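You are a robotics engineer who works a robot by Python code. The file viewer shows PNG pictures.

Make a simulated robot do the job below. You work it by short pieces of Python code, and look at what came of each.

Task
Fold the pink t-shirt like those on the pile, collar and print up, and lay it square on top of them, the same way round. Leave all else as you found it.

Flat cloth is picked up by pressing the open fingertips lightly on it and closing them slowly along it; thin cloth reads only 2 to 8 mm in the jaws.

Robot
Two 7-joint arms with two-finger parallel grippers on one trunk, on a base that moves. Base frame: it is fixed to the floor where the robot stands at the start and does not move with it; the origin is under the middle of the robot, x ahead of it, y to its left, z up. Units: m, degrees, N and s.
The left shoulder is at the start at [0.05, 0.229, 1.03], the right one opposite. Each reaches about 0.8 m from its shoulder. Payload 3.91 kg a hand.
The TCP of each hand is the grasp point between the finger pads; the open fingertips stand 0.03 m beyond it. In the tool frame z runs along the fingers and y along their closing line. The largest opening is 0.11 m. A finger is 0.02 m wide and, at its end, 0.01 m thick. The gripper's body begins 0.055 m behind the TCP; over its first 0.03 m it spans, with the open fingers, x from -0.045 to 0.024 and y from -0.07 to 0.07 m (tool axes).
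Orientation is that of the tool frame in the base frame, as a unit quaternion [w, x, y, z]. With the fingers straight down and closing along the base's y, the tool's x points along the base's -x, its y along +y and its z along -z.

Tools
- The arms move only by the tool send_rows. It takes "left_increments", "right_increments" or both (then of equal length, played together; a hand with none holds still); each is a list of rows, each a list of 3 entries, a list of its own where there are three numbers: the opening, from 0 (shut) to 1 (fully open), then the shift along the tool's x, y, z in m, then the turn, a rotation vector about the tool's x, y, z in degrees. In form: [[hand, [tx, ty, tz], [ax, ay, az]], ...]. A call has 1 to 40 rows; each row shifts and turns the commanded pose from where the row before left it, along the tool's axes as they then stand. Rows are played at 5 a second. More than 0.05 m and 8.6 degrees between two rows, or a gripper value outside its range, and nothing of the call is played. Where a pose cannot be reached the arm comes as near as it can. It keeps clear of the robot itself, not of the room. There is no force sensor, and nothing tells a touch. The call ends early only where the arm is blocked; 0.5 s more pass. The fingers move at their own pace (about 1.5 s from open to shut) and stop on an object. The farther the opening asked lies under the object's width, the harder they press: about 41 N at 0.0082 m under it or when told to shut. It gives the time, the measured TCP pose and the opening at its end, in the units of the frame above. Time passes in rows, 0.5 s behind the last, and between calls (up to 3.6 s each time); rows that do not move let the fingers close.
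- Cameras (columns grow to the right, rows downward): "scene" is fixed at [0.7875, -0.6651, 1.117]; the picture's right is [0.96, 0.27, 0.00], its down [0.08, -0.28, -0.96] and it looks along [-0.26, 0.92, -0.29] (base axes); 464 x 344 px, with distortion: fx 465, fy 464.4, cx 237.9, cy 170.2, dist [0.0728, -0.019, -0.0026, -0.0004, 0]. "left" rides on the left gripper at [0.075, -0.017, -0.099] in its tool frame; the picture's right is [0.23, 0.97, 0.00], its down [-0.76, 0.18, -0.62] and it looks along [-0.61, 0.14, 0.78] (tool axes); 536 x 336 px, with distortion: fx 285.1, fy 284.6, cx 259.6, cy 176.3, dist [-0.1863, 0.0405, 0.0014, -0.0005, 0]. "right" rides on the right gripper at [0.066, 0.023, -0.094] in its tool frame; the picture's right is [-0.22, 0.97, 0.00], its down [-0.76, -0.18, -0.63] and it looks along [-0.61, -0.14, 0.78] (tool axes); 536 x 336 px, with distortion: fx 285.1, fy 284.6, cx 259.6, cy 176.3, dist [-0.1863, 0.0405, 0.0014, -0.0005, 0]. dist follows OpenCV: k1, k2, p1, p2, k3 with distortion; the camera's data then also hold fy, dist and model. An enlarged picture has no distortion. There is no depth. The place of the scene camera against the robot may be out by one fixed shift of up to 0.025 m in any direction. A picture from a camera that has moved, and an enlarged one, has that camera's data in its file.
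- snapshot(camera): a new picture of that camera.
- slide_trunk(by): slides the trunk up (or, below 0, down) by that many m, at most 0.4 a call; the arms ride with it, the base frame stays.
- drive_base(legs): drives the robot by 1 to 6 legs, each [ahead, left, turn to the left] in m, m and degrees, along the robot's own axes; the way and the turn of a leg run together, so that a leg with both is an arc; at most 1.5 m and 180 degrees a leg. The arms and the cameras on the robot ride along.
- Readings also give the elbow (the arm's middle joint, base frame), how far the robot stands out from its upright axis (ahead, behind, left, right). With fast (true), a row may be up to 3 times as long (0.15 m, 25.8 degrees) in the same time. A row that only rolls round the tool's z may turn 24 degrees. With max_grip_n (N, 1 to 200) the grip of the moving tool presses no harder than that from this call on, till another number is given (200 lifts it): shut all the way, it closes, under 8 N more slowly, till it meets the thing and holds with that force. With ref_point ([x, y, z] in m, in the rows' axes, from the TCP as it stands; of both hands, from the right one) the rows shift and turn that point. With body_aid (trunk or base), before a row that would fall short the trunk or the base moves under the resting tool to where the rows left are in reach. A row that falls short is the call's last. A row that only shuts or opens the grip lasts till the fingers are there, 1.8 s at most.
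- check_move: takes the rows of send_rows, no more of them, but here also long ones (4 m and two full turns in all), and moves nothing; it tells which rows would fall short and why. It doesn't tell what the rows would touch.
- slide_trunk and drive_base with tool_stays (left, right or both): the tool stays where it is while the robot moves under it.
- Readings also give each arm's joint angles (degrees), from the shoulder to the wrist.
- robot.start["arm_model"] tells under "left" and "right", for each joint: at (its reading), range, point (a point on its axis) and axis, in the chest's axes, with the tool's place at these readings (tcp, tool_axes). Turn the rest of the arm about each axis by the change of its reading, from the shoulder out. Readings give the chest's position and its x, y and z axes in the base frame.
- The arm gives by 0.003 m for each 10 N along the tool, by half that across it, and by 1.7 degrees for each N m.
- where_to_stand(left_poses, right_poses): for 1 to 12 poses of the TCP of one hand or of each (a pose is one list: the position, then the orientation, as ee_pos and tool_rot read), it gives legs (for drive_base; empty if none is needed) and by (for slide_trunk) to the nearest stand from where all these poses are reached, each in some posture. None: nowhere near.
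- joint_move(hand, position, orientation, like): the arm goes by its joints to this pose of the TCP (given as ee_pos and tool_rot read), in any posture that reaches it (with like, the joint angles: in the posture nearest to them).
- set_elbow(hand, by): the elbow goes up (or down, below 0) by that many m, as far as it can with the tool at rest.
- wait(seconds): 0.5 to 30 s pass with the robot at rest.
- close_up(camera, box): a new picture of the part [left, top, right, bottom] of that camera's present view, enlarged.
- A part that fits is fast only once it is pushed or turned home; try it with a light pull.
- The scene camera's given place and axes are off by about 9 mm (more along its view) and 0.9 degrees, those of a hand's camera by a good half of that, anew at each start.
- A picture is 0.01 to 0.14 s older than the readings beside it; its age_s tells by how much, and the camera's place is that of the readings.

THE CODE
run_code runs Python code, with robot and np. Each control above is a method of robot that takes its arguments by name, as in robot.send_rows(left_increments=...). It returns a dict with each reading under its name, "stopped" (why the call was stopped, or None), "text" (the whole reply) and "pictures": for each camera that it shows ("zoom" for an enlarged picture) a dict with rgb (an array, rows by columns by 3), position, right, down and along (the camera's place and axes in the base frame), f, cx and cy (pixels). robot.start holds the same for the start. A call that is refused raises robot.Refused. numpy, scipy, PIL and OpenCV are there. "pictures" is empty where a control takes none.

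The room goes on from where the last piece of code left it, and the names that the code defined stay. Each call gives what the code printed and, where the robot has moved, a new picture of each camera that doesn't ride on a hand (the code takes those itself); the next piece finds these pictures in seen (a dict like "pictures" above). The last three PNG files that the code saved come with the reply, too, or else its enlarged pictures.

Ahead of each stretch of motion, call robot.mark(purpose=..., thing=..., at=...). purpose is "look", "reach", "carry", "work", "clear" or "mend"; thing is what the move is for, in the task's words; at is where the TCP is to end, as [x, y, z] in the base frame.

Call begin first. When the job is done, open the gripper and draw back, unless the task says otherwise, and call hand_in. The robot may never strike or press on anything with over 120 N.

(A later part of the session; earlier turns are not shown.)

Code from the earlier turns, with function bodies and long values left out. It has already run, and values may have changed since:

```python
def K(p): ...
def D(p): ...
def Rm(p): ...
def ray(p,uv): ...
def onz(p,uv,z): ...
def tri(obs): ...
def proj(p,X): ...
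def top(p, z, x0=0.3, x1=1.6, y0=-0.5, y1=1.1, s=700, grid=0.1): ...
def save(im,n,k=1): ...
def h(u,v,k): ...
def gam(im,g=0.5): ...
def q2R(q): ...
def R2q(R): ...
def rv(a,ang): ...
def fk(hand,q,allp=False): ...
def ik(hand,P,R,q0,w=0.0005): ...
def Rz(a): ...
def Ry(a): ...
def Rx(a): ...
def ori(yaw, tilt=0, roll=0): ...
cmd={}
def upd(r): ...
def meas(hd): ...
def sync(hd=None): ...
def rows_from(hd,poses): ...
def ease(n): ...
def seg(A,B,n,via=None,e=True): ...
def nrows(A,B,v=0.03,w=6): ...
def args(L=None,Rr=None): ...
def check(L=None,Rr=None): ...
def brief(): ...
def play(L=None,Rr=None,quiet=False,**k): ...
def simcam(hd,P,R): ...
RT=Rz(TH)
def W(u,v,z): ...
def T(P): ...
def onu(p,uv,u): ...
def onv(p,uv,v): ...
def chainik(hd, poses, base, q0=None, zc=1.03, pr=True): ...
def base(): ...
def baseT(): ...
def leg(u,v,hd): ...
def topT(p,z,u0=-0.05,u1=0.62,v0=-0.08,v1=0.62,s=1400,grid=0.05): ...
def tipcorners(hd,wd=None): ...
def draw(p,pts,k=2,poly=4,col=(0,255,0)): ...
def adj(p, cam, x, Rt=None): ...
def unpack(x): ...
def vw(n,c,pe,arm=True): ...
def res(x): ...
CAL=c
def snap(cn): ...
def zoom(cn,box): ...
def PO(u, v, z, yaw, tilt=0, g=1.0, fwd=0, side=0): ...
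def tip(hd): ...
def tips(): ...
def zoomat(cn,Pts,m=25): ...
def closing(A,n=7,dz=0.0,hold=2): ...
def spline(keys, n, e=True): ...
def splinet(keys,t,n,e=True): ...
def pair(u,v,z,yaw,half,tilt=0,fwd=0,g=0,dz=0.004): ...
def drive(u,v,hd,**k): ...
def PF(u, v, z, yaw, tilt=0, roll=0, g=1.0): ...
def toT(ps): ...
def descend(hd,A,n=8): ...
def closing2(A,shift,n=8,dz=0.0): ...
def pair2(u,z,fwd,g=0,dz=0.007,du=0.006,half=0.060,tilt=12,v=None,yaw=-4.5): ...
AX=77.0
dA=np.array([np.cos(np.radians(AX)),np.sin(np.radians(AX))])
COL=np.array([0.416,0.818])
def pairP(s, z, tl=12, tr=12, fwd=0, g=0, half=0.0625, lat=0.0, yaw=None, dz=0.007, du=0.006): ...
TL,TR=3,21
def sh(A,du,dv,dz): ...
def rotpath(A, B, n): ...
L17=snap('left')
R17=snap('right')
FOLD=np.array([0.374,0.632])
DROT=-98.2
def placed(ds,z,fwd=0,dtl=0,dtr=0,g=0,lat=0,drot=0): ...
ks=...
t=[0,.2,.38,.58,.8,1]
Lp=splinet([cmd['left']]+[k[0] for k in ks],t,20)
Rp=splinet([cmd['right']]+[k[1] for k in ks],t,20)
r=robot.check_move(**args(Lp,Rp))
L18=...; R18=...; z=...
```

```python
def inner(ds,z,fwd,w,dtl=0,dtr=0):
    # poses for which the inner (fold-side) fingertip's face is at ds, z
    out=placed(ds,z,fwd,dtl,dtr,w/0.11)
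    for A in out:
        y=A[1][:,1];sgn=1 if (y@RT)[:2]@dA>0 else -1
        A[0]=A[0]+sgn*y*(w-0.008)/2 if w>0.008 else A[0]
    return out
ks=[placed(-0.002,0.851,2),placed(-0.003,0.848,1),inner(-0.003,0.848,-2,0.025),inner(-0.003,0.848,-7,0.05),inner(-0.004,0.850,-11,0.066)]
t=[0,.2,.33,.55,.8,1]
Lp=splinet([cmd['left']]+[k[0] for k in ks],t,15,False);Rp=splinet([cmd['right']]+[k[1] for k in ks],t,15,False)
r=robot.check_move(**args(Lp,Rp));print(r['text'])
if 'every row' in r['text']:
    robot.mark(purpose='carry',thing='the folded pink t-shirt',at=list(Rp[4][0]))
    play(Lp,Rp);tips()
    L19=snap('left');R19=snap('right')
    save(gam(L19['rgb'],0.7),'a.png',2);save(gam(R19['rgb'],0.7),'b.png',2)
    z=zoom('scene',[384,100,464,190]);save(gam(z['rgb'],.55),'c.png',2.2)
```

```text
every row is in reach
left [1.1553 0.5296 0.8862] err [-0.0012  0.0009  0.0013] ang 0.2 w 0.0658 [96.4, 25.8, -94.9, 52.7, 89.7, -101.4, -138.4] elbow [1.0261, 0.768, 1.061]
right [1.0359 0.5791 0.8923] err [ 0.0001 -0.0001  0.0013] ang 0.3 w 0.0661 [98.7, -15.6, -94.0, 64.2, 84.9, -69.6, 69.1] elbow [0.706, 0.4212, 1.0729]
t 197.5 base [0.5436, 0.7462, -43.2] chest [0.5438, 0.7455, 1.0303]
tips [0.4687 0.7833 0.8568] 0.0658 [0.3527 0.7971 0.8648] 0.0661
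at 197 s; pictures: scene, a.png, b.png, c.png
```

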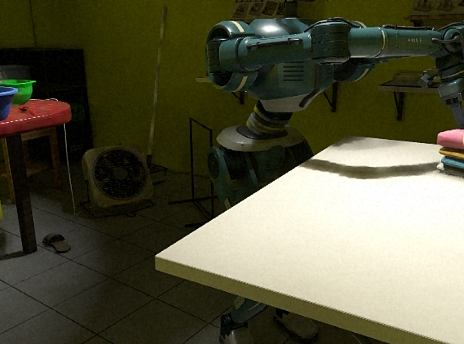

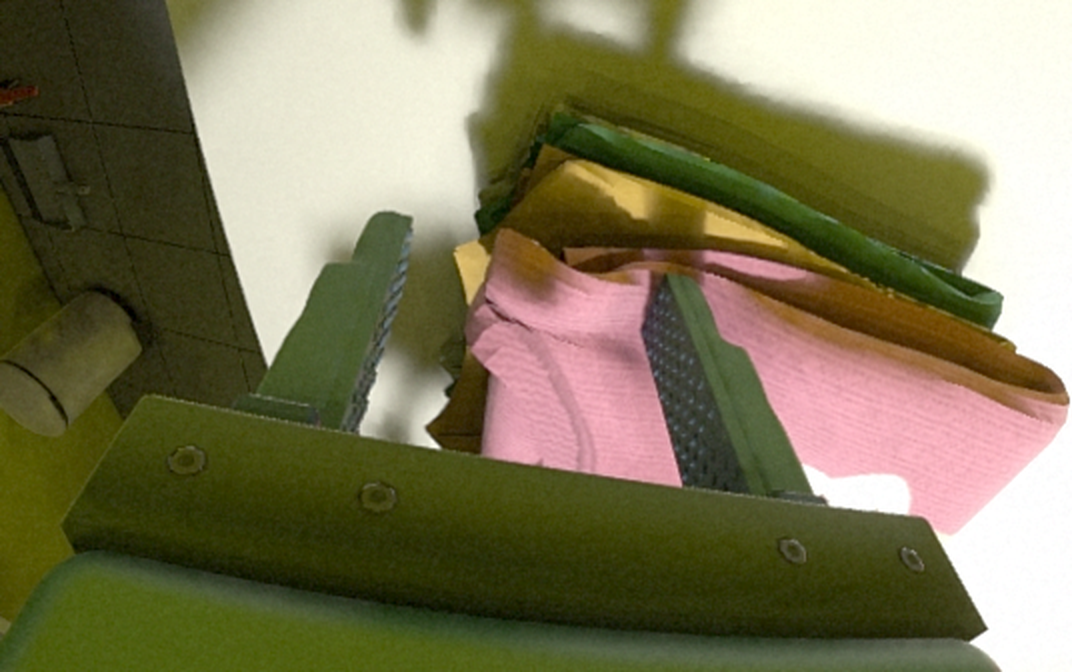

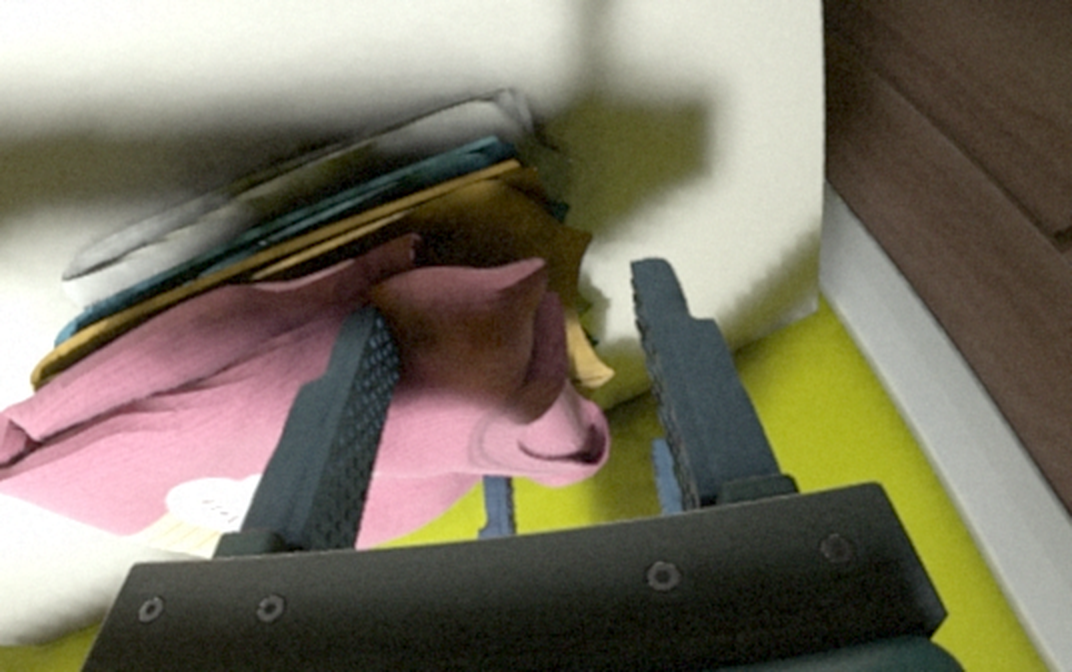

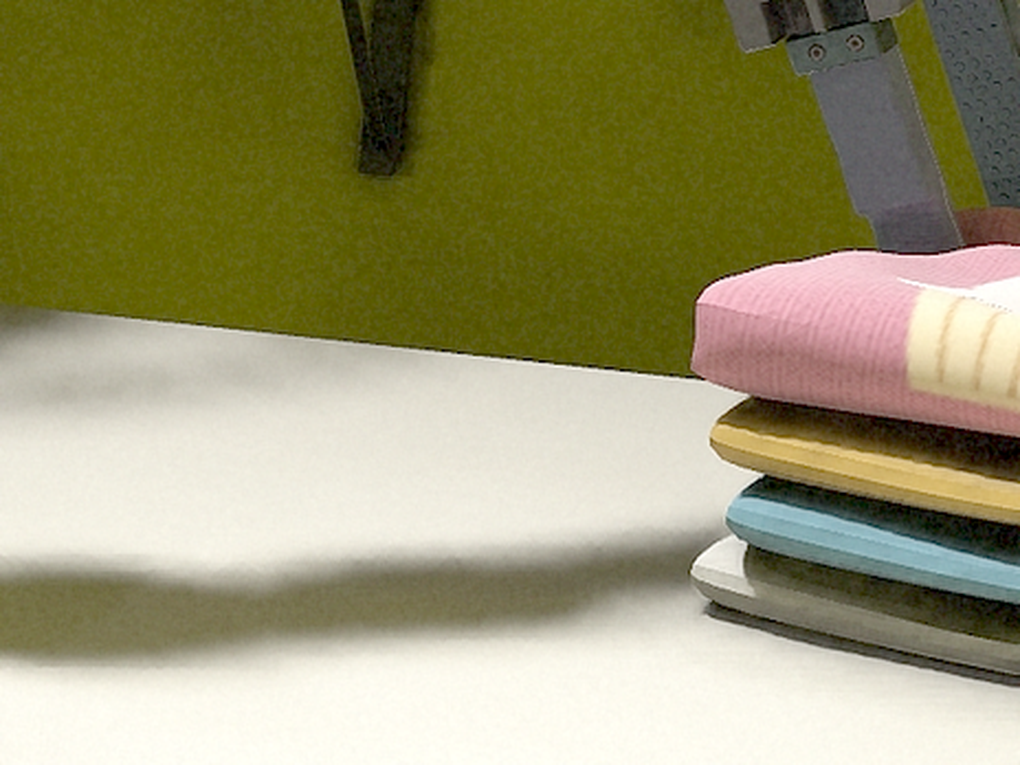

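```python
zl=zoom('left',[200,95,380,250]);zr=zoom('right',[170,100,335,255])
save(gam(zl['rgb'],.7),'a.png',2);save(gam(zr['rgb'],.6),'b.png',2)
```

```text
at 197 s; pictures: a.png, b.png
```

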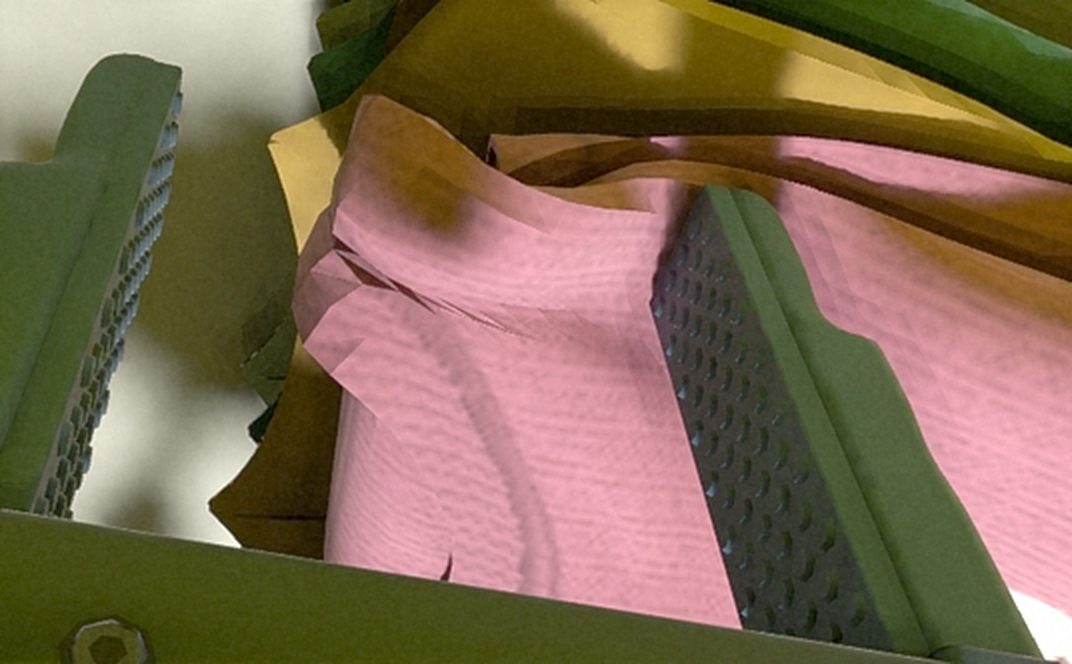

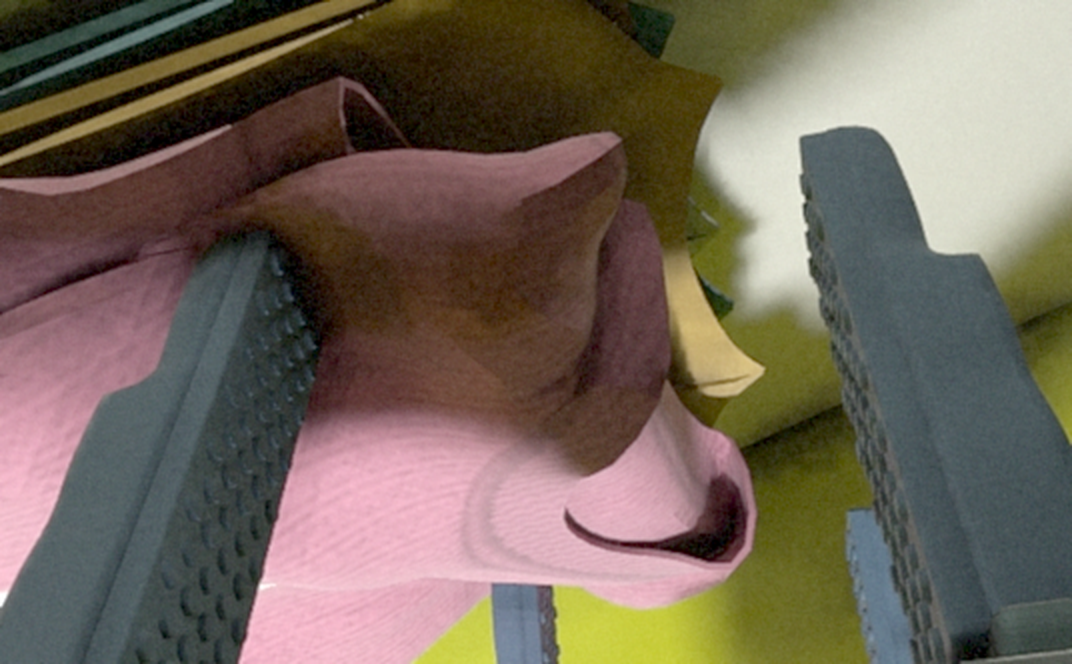

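```python
ks=[inner(-0.004,0.875,-9,0.066),inner(0.015,0.915,-6,0.07,-3,2),inner(0.04,0.95,-3,0.075,-6,4)]
t=[0,.3,.65,1]
Lp=splinet([cmd['left']]+[k[0] for k in ks],t,9);Rp=splinet([cmd['right']]+[k[1] for k in ks],t,9)
r=robot.check_move(**args(Lp,Rp));print(r['text'])
if 'every row' in r['text']:
    robot.mark(purpose='clear',thing='the folded pink t-shirt',at=list(Rp[-1][0]))
    play(Lp,Rp);tips()
    L20=snap('left');R20=snap('right')
    save(gam(L20['rgb'],0.7),'a.png',2);save(gam(R20['rgb'],0.7),'b.png',2)
    save(np.hstack([topT(L20,0.858,0.24,0.56,0.56,0.88,2000,0.02),topT(R20,0.864,0.24,0.56,0.56,0.88,2000,0.02)]),'c.png')
```

```text
every row is in reach
left [1.1365 0.5008 0.9822] err [-0.0008  0.0014  0.0005] ang 0.3 w 0.0742 [104.9, 25.1, -90.4, 54.0, 93.4, -102.7, -135.8] elbow [1.019, 0.7701, 1.103]
right [1.0173 0.5494 0.9879] err [-0.0003  0.0003  0.001 ] ang 0.2 w 0.0749 [110.2, -13.1, -89.9, 65.2, 88.6, -80.4, 65.3] elbow [0.689, 0.419, 1.132]
t 199.9 base [0.5436, 0.7462, -43.2] chest [0.544, 0.7455, 1.0288]
tips [0.4602 0.746  0.9523] 0.0742 [0.3433 0.7595 0.9607] 0.0749
at 200 s; pictures: scene, a.png, b.png, c.png
```

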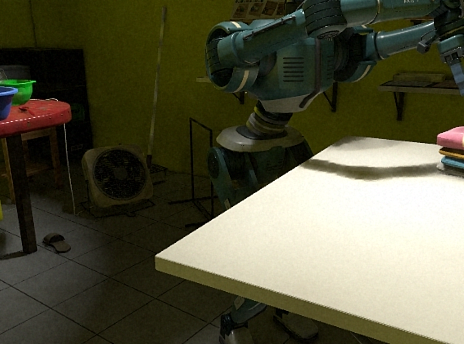

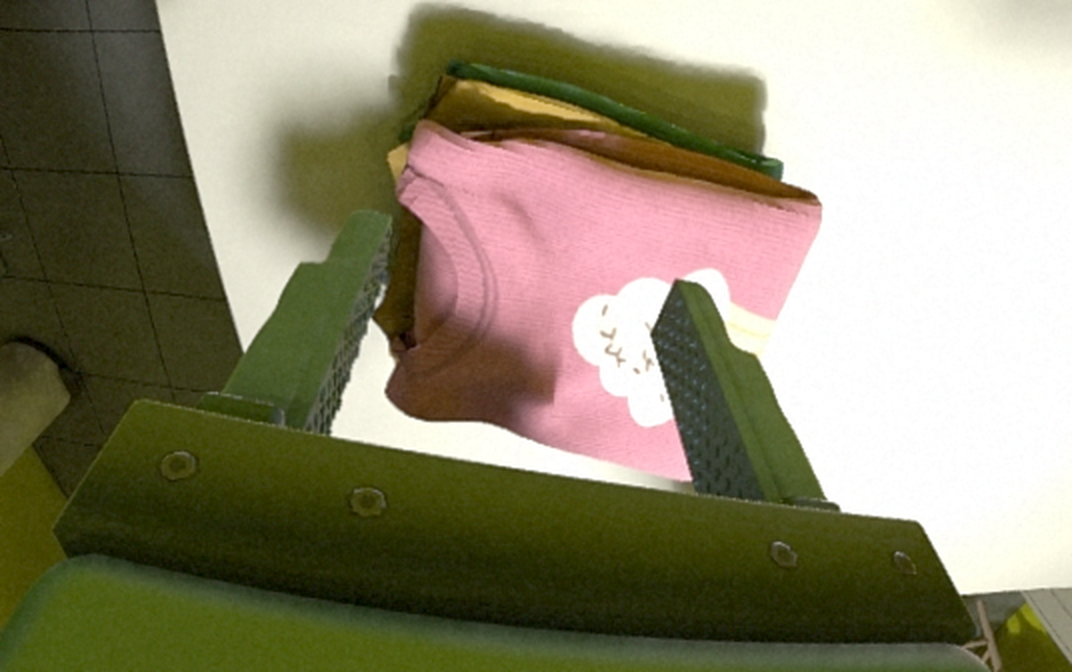

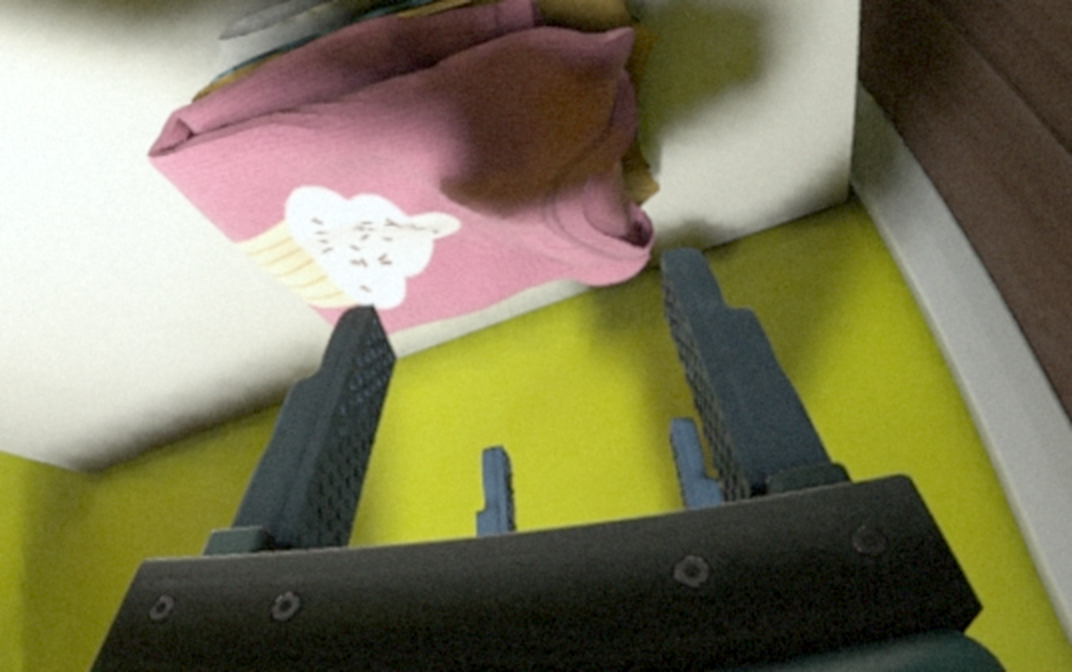

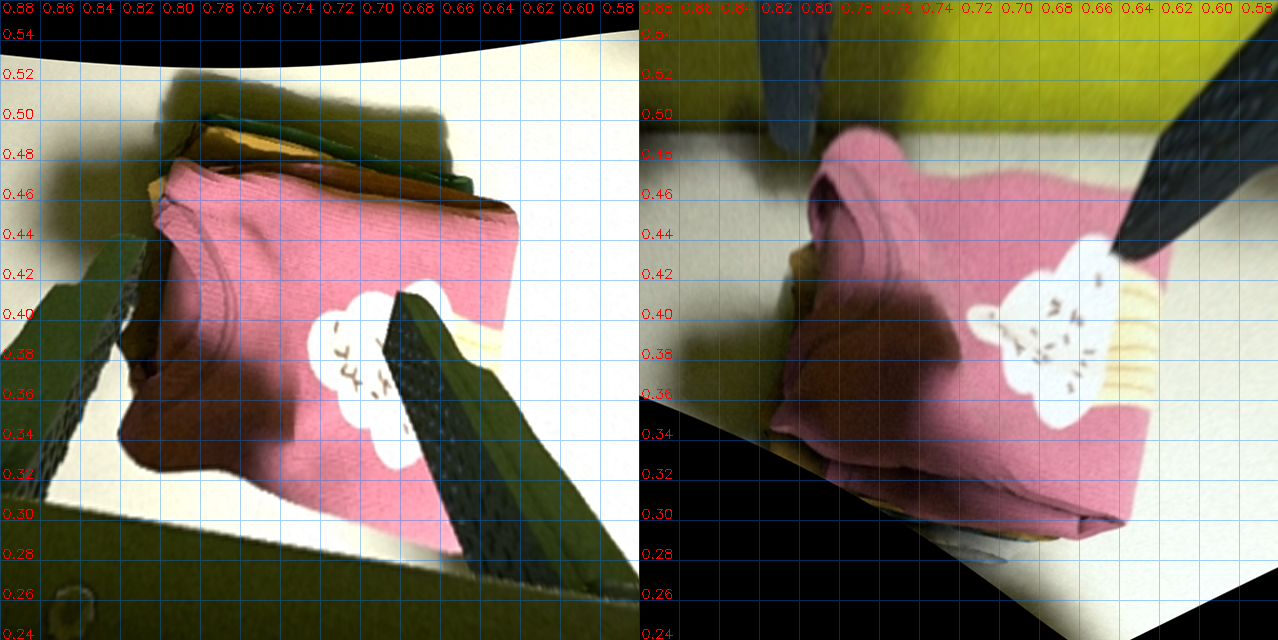

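```python
zl=zoom('left',[175,40,335,220]);zr=zoom('right',[225,0,345,150])
save(gam(zl['rgb'],.6),'a.png',2);save(gam(zr['rgb'],.55),'b.png',2)
z=zoom('scene',[404,110,464,180]);save(gam(z['rgb'],.55),'c.png',2.0)
```

```text
at 200 s; pictures: a.png, b.png, c.png
```

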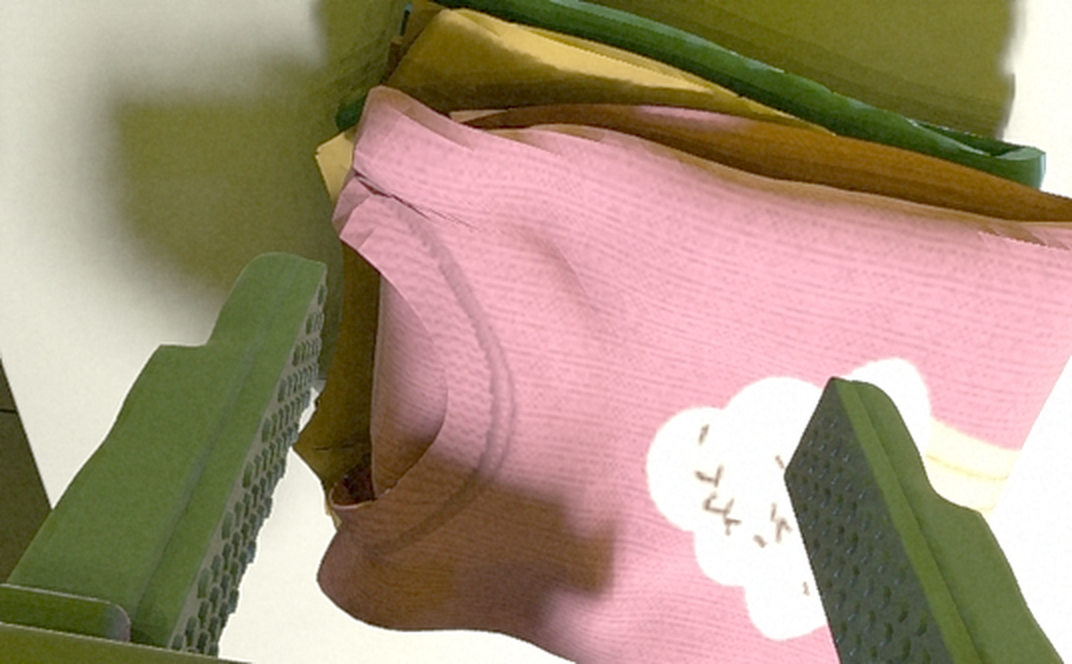

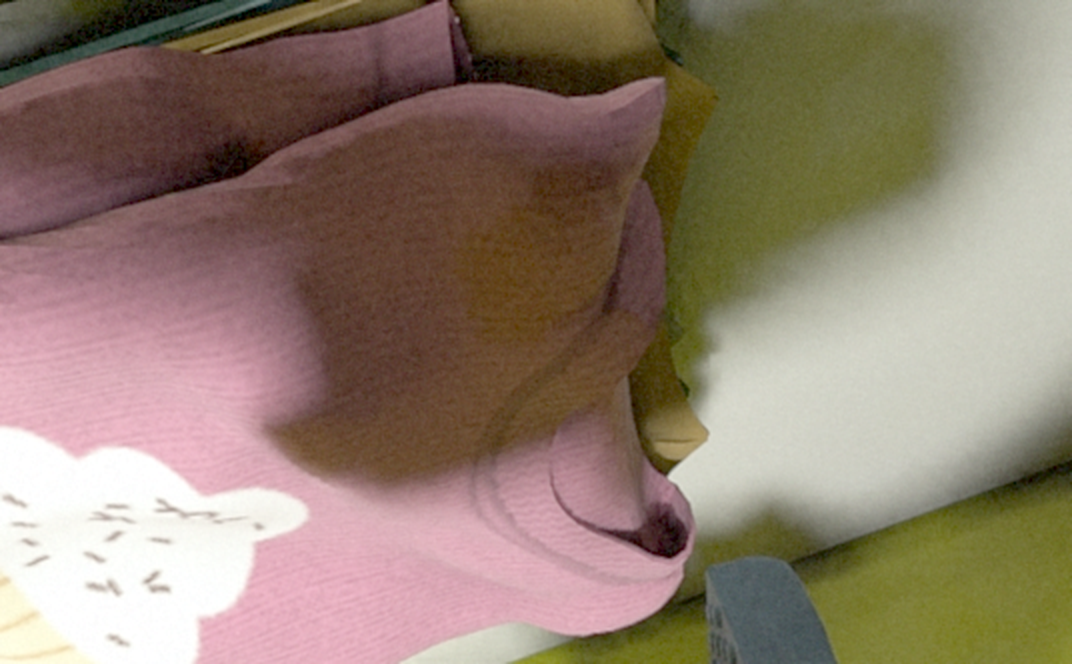

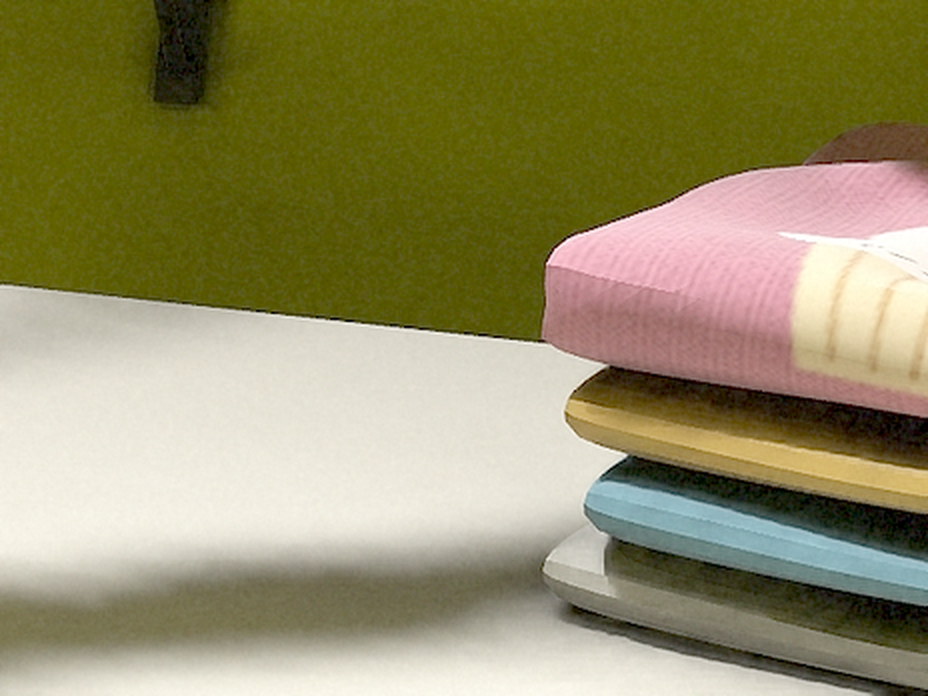

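```python
for n,a,b in [('far shoulder',(zl,h(378,87,2)),(zr,h(585,636,2))),('near shoulder',(zl,h(322,585,2)),(zr,h(662,78,2))),('far collar top',(zl,h(342,237,2)),(zr,h(685,555,2))),('near collar top',(zl,h(335,497,2)),(zr,h(660,320,2))),('neck front',(zl,h(447,400,2)),(zr,h(553,470,2))),('rib front',(zl,h(512,400,2)),(zr,h(477,480,2))),('cherry',(zl,h(648,465,2)),(zr,h(307,512,2))),('yellow far tip',(zl,h(316,152,2)),(zr,h(708,436,2))),('yellow near tip',(zl,h(293,448,2)),(zr,h(717,98,2))),('back rim',(zl,h(374,380,2)),(zr,h(632,420,2)))]:
    X,e=tri([a,b]);print(n,T(X),np.round(e[0],4))
print('pink near fold',T(tri([(z,h(546,268,2)),(R20,h(149,154,2))])[0]))
print('pink far fold',T(onz(L20,h(821,205,2),0.858)))
print('hem near',T(onz(zr,h(448,3,2),0.85)),'hem far',T(onz(zl,h(450,113,2),0.848)))
```

```text
far shoulder [0.482  0.7729 0.8766] 0.014
near shoulder [0.3461 0.816  0.865 ] 0.0015
far collar top [0.4546 0.7942 0.8786] 0.0026
near collar top [0.3842 0.8049 0.8752] 0.0022
neck front [0.4128 0.7744 0.8741] 0.0024
rib front [0.4109 0.7584 0.8701] 0.0029
cherry [0.395  0.7237 0.8737] 0.0032
yellow far tip [0.4619 0.8081 0.8408] 0.0023
yellow near tip [0.3751 0.8273 0.837 ] 0.0018
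back rim [0.4147 0.7932 0.8681] 0.0023
pink near fold [0.2956 0.6378 0.8637]
pink far fold [0.4537 0.6226 0.858 ]
hem near [0.327  0.7871 0.85  ] hem far [0.4736 0.7764 0.848 ]
at 200 s; pictures: none, as the robot has not moved
```

```python
LA=PO(0.437,0.885,0.885,-103,20,0.9)
RA=PO(0.23,0.68,0.95,-13,22,0.8)
lk=[cmd['left'],PO(0.462,0.83,0.945,-152,6,0.8),LA];rk=[cmd['right'],PO(0.26,0.71,0.96,-13,24,0.75),RA]
Lp=splinet(lk,[0,.5,1],16);Rp=splinet(rk,[0,.45,1],16)
chainik('left',toT(lk),baseT())
r=robot.check_move(**args(Lp,Rp));print(r['text'],max(np.linalg.norm(x[2]) for x in rows_from('left',Lp)))
if 'every row' in r['text']:
    robot.mark(purpose='reach',thing='the collar of the pink t-shirt',at=list(LA[0]))
    play(Lp,Rp);tips()
    L21=snap('left');R21=snap('right')
    save(gam(L21['rgb'],0.7),'a.png',2);save(gam(R21['rgb'],0.7),'b.png',2)
    zl=zoomat('left',[W(0.33,0.83,0.83),W(0.5,0.8,0.83),W(0.33,0.76,0.88),W(0.49,0.74,0.88)],10);save(gam(zl['rgb'],.6),'c.png',2.4)
```

```text
left [0.46  0.744 0.982] e 0.000 0.0 [ 105.   25.  -91.   53.   93. -102. -136.] elbow [0.27 0.97 1.1 ] wrist [0.45 0.74 1.17]
left [0.465 0.831 0.975] e 0.000 0.0 [ 104.   39.  -89.   59.  101. -105. -102.] elbow [0.28 1.05 1.09] wrist [0.48 0.84 1.16]
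left [0.439 0.895 0.913] e 0.000 0.0 [ 98.  63. -90.  82. 109. -86. -55.] elbow [0.24 1.17 1.05] wrist [0.45 0.96 1.09]
every row is in reach 8.136993077915111
left [1.1557 0.6518 0.914 ] err [-0.0013  0.001   0.0008] ang 0.2 w 0.0994 [94.4, 62.9, -84.8, 82.8, 107.2, -87.5, -53.8] elbow [1.0351, 0.9648, 1.0431]
right [0.8896 0.5026 0.9783] err [0.0004 0.     0.0005] ang 0.3 w 0.0878 [112.8, 9.5, -90.2, 100.5, 91.2, -83.9, 76.8] elbow [0.6099, 0.3261, 1.1491]
t 203.8 base [0.5436, 0.7462, -43.2] chest [0.544, 0.7456, 1.0297]
tips [0.4355 0.8856 0.8858] 0.0994 [0.2305 0.6801 0.9505] 0.0878
at 204 s; pictures: scene, a.png, b.png, c.png
```

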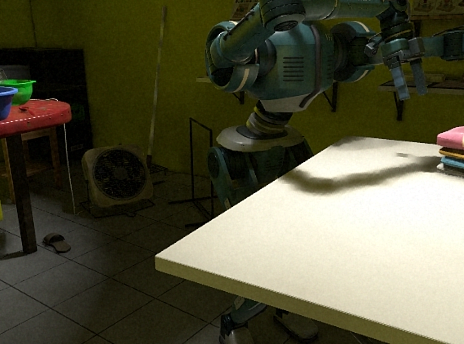

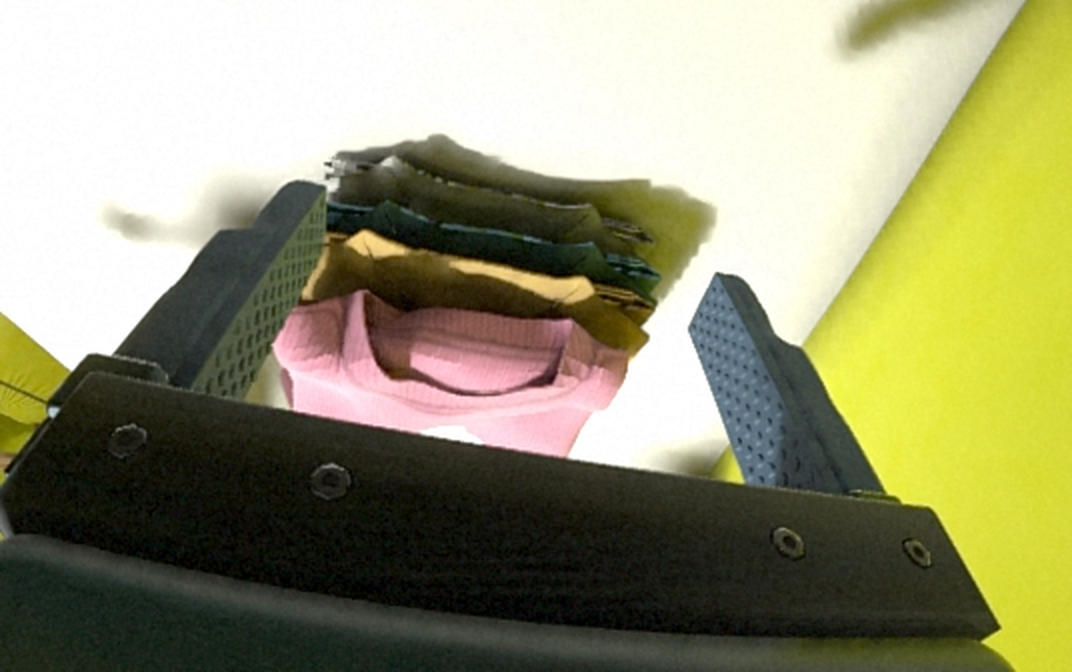

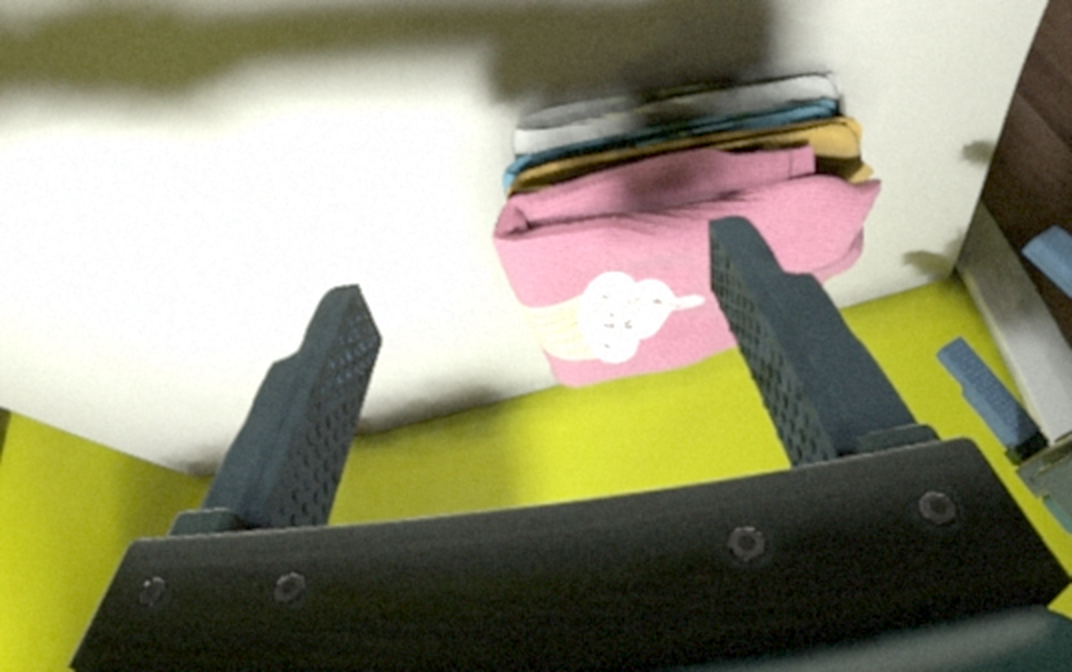

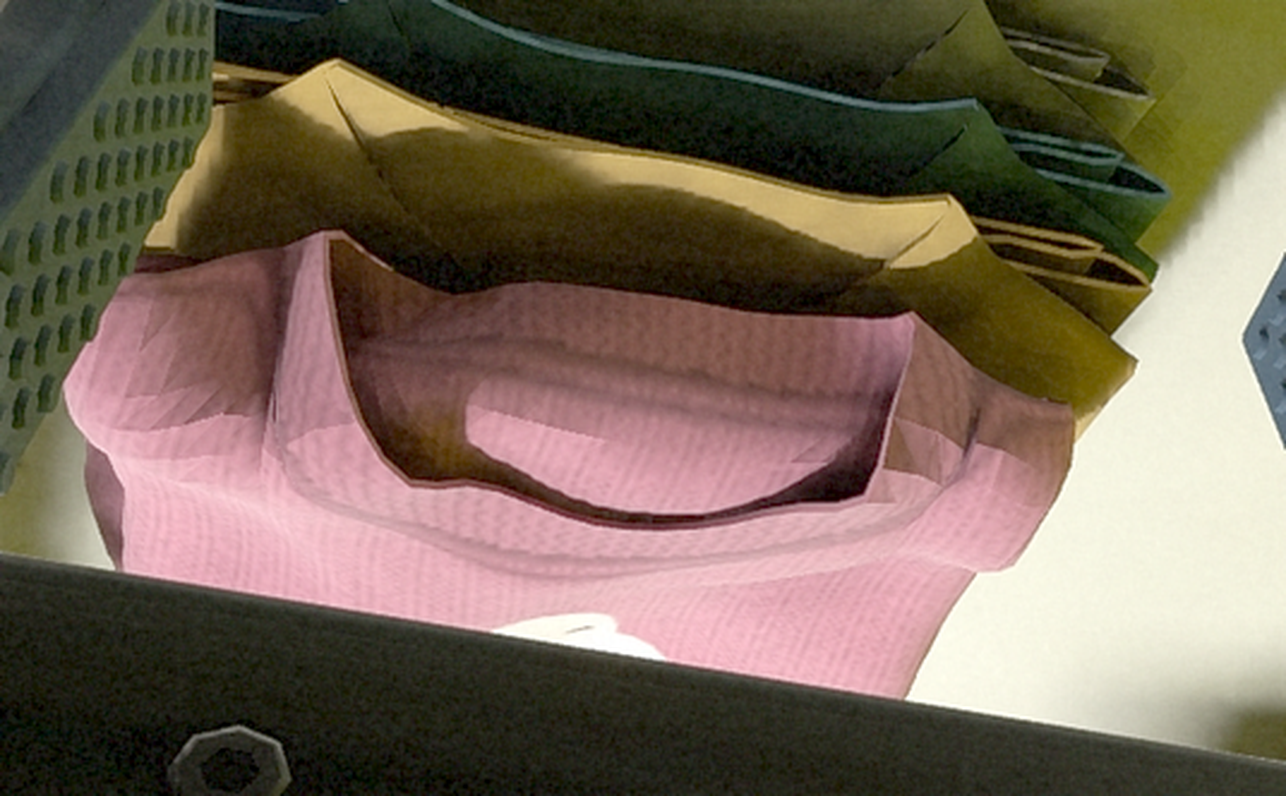

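```python
def ons(p,uv,s):
    o,d=ray(p,uv);o2=T(o);d2=d@RT;n=np.r_[dA,0];return o2+d2*((np.r_[COL,0]-o2)@n-s)/(d2@n)
def sl(X): return np.round([(COL-X[:2])@dA,(X[:2]-COL)@np.array([dA[1],-dA[0]]),X[2]],4)
for n,uv in [('near tip',(335,232)),('far tip',(912,315)),('rim mid',(680,298)),('rim near',(455,292)),('near shoulder foot',(122,280)),('far shoulder foot',(1072,405))]:
    print(n,[sl(T(onz(zl,h(*uv,2.4),zz))) for zz in(0.84,0.848,0.856)])
zl20=adj(robot.start['pictures']['left'],'left',CAL['left'])
print('near top',sl(T(tri([(zl,h(410,483,2.4)),(zr,h(628,375,2))])[0])),'far top',sl(T(tri([(zl,h(868,495,2.4)),(zr,h(685,555,2))])[0])))
print('near tip',[sl(T(x)) if i==0 else x for i,x in enumerate(tri([(zl,h(335,232,2.4)),(zr,h(641,182,2))]))])
print('far tip',[sl(T(x)) if i==0 else x for i,x in enumerate(tri([(zl,h(912,315,2.4)),(zr,h(668,478,2))]))])
print('yellow tips',sl(T(tri([(zl,h(337,60,2.4)),(zr,h(717,98,2))])[0])),sl(T(tri([(zl,h(950,197,2.4)),(zr,h(708,436,2))])[0])))
print('front neck',sl(T(tri([(zl,h(660,520,2.4)),(zr,h(553,470,2))])[0])))
```

```text
near tip [array([ 0.019 , -0.0471,  0.84  ]), array([ 0.0077, -0.0452,  0.848 ]), array([-0.0035, -0.0433,  0.856 ])]
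far tip [array([0.0115, 0.0402, 0.84  ]), array([0.0007, 0.0372, 0.848 ]), array([-0.0102,  0.0341,  0.856 ])]
rim mid [array([0.0187, 0.0053, 0.84  ]), array([0.0075, 0.0042, 0.848 ]), array([-0.0037,  0.0032,  0.856 ])]
rim near [array([ 0.0287, -0.0288,  0.84  ]), array([ 0.0169, -0.0279,  0.848 ]), array([ 0.0051, -0.027 ,  0.856 ])]
near shoulder foot [array([ 0.043 , -0.0808,  0.84  ]), array([ 0.0304, -0.077 ,  0.848 ]), array([ 0.0177, -0.0731,  0.856 ])]
far shoulder foot [array([0.0273, 0.0724, 0.84  ]), array([0.0156, 0.0675, 0.848 ]), array([0.0039, 0.0627, 0.856 ])]
near top [ 0.0281 -0.0257  0.8782] far top [0.0158 0.0387 0.875 ]
near tip [array([ 0.0168, -0.042 ,  0.8461]), [0.0056970957482261764, 0.005697095748226212]]
far tip [array([0.0122, 0.0439, 0.8455]), [0.006426063863944992, 0.006426063863944954]]
yellow tips [-0.0022 -0.0443  0.8308] [-0.0017  0.0454  0.8334]
front neck [0.0443 0.0108 0.8673]
at 204 s; pictures: none, as the robot has not moved
```

```python
def PC(s,z,tilt=35,w=0.085,lat=-0.001):
    p=COL-s*dA+lat*np.array([dA[1],-dA[0]]);return PO(p[0],p[1],z,AX-180,tilt,w/0.11)
lk=[cmd['left'],PC(-0.018,0.883,31),PC(0.008,0.873),PC(0.026,0.860),PC(0.034,0.850)]
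Lp=splinet(lk,[0,.35,.6,.83,1],12)
r=robot.check_move(**args(Lp));print(r['text'])
if 'every row' in r['text']:
    robot.mark(purpose='work',thing='smooth the collar of the pink t-shirt',at=list(Lp[-1][0]))
    play(Lp);tips()
    save(gam(snap('left')['rgb'],0.7),'a.png',2)
    zr2=zoom('right',[330,30,480,170]);save(gam(zr2['rgb'],.6),'b.png',2)
```

```text
every row is in reach
left [1.1048 0.5692 0.875 ] err [-0.001   0.0011  0.0004] ang 0.2 w 0.0847 [85.4, 58.8, -83.4, 87.0, 114.2, -69.1, -51.1] elbow [1.0409, 0.9432, 1.0179]
right [0.8895 0.5027 0.9783] err [0.0003 0.0001 0.0005] ang 0.3 w 0.0878 [112.8, 9.5, -90.2, 100.5, 91.2, -83.9, 76.8] elbow [0.6101, 0.3261, 1.1499]
t 206.7 base [0.5436, 0.7462, -43.2] chest [0.544, 0.7456, 1.0301]
tips [0.4061 0.7859 0.8505] 0.0847 [0.2303 0.6802 0.9505] 0.0878
at 207 s; pictures: scene, a.png, b.png
```

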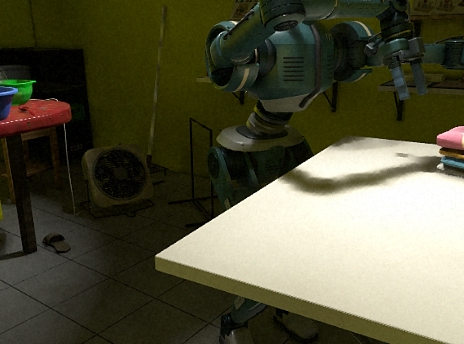

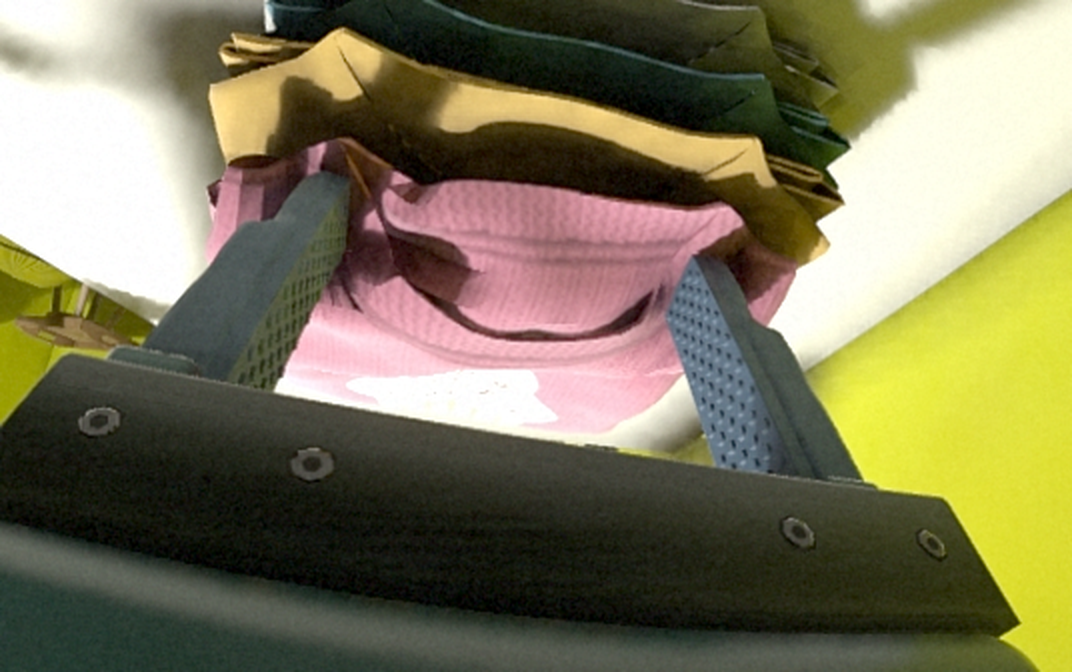

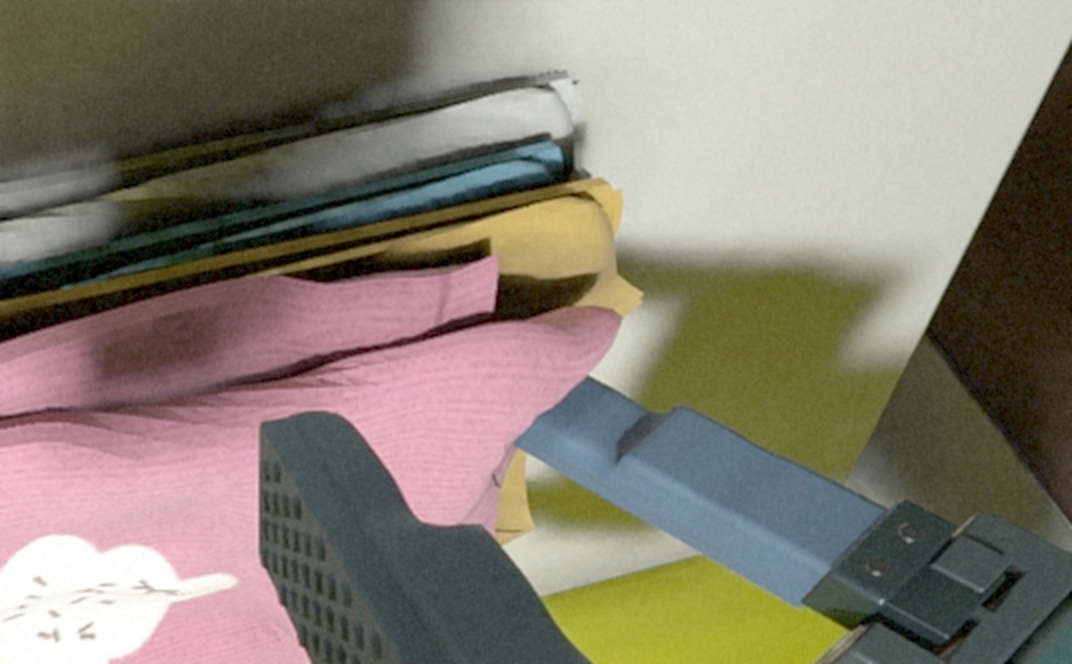

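```python
Lp=splinet([cmd['left'],PC(0.032,0.8465),PC(0.022,0.8455),PC(0.008,0.8455)],[0,.2,.55,1],9,False)
robot.mark(purpose='work',thing='smooth the collar of the pink t-shirt',at=list(Lp[-1][0]))
play(Lp);tips()
save(gam(snap('left')['rgb'],0.7),'a.png',2)
zr3=zoom('right',[330,30,480,170]);save(gam(zr3['rgb'],.6),'b.png',2)
```

```text
left [1.1171 0.5922 0.8709] err [-0.0009  0.0011  0.0008] ang 0.2 w 0.0847 [84.1, 61.8, -82.5, 86.6, 115.1, -70.3, -54.5] elbow [1.037, 0.9591, 1.0158]
right [0.8895 0.5027 0.9784] err [0.0003 0.0001 0.0006] ang 0.3 w 0.0878 [112.8, 9.5, -90.2, 100.5, 91.2, -83.9, 76.8] elbow [0.6101, 0.3261, 1.1499]
t 208.7 base [0.5436, 0.7462, -43.2] chest [0.544, 0.7456, 1.0301]
tips [0.4121 0.8113 0.8464] 0.0847 [0.2303 0.6802 0.9506] 0.0878
at 209 s; pictures: scene, a.png, b.png
```

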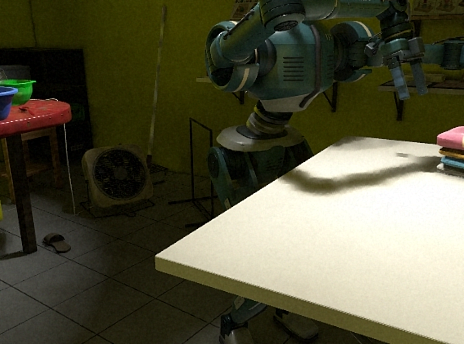

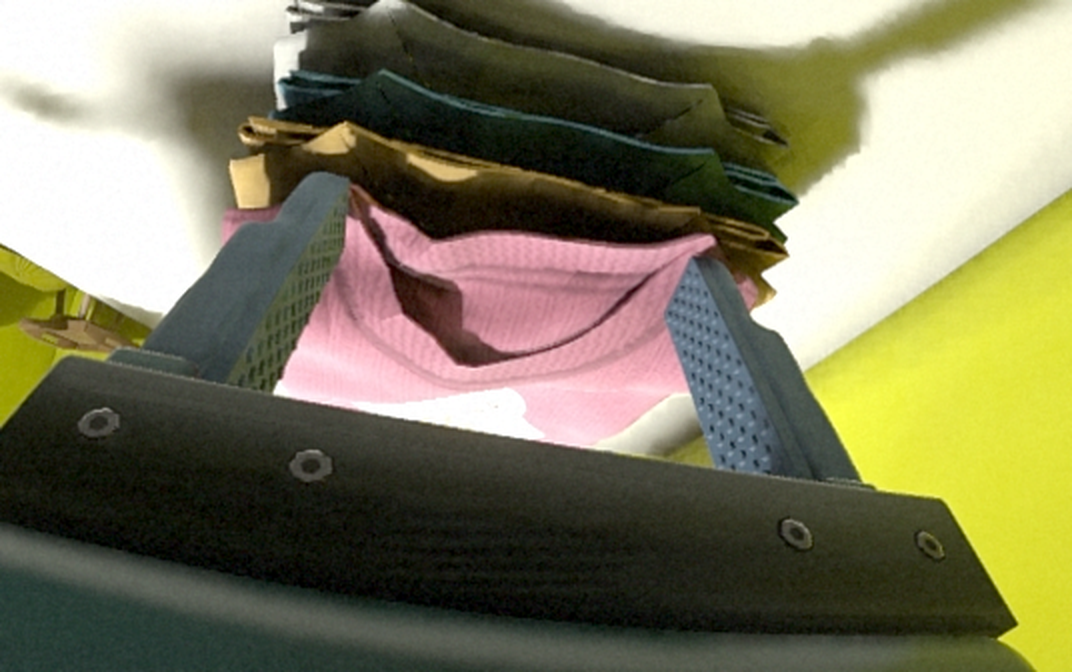

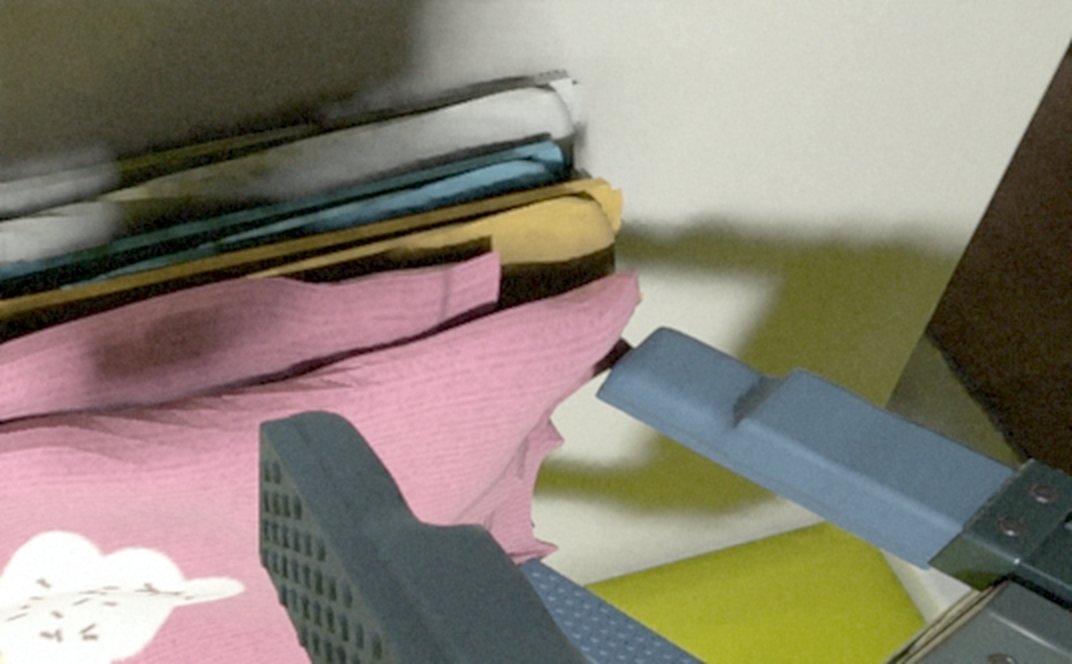

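```python
import inspect
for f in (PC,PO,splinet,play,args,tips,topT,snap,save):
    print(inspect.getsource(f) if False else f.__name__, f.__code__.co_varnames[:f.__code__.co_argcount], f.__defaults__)
print(cmd['left'][0],cmd['left'][2],cmd['right'][0],cmd['right'][2])
print(tips())
```

```text
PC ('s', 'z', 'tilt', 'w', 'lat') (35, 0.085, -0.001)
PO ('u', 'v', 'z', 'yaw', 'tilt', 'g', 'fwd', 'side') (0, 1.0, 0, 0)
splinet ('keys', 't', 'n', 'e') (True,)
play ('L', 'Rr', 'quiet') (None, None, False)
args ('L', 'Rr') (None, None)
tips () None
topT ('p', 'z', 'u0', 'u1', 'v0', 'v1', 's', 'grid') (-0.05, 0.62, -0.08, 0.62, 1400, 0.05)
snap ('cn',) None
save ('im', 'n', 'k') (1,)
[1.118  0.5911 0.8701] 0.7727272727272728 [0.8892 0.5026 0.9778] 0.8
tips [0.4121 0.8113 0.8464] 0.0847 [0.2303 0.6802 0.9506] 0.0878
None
at 209 s; pictures: none, as the robot has not moved
```

```python
k0=cmd['left']
k1=PC(-0.004,0.868)
k2=PC(-0.02,0.905,tilt=28,w=0.095)
k3=PO(0.39,0.87,0.98,-103,15,1.0)
Lp=splinet([k0,k1,k2,k3],[0,1,2,3.6],14)
print(robot.check_move(**args(Lp,None))['text'])
for p in Lp: print(np.round(T(p[0]),3),round(p[2],2))
```

```text
every row is in reach
[0.417 0.828 0.871] 0.77
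[0.417 0.828 0.872] 0.77
[0.418 0.829 0.873] 0.77
[0.418 0.83  0.874] 0.77
[0.418 0.831 0.876] 0.77
[0.418 0.832 0.878] 0.77
[0.418 0.833 0.88 ] 0.77
[0.419 0.834 0.882] 0.77
[0.419 0.835 0.884] 0.77
[0.419 0.836 0.886] 0.77
[0.419 0.837 0.888] 0.77
[0.42  0.838 0.89 ] 0.77
[0.42  0.838 0.891] 0.77
[0.42  0.839 0.893] 0.77
at 209 s; pictures: scene
```

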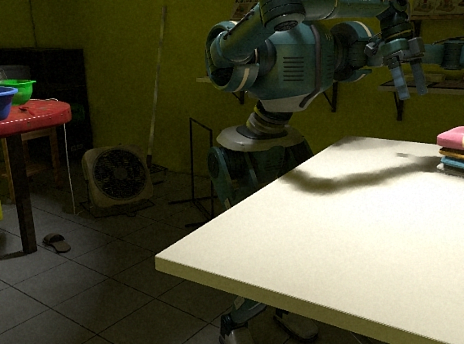

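```python
Lp=splinet([k0,k1,k2,k3],np.array([0,1,2,3.6])/3.6,14)
print(robot.check_move(**args(Lp,None))['text'])
for p in Lp: print(np.round(T(p[0]),3),round(p[2],2), np.round(T(p[0]+0.03*p[1][:,2]) if isinstance(p[1],np.ndarray) else T(p[0]+0.03*p[1].as_matrix()[:,2]),3))
```

```text
every row is in reach
[0.417 0.829 0.872] 0.77 [0.414 0.812 0.848]
[0.418 0.831 0.876] 0.77 [0.414 0.814 0.852]
[0.419 0.834 0.881] 0.77 [0.415 0.817 0.857]
[0.419 0.837 0.888] 0.77 [0.416 0.82  0.864]
[0.42  0.841 0.897] 0.79 [0.417 0.824 0.872]
[0.422 0.845 0.909] 0.82 [0.418 0.829 0.884]
[0.423 0.849 0.923] 0.85 [0.42  0.834 0.897]
[0.422 0.853 0.937] 0.87 [0.419 0.84  0.91 ]
[0.419 0.858 0.951] 0.9 [0.416 0.846 0.924]
[0.414 0.863 0.965] 0.93 [0.412 0.852 0.938]
[0.408 0.867 0.979] 0.95 [0.406 0.857 0.95 ]
[0.402 0.871 0.991] 0.97 [0.4   0.862 0.962]
[0.397 0.875 1.001] 0.99 [0.395 0.867 0.972]
[0.392 0.878 1.009] 1.0 [0.39 0.87 0.98]
at 209 s; pictures: scene
```

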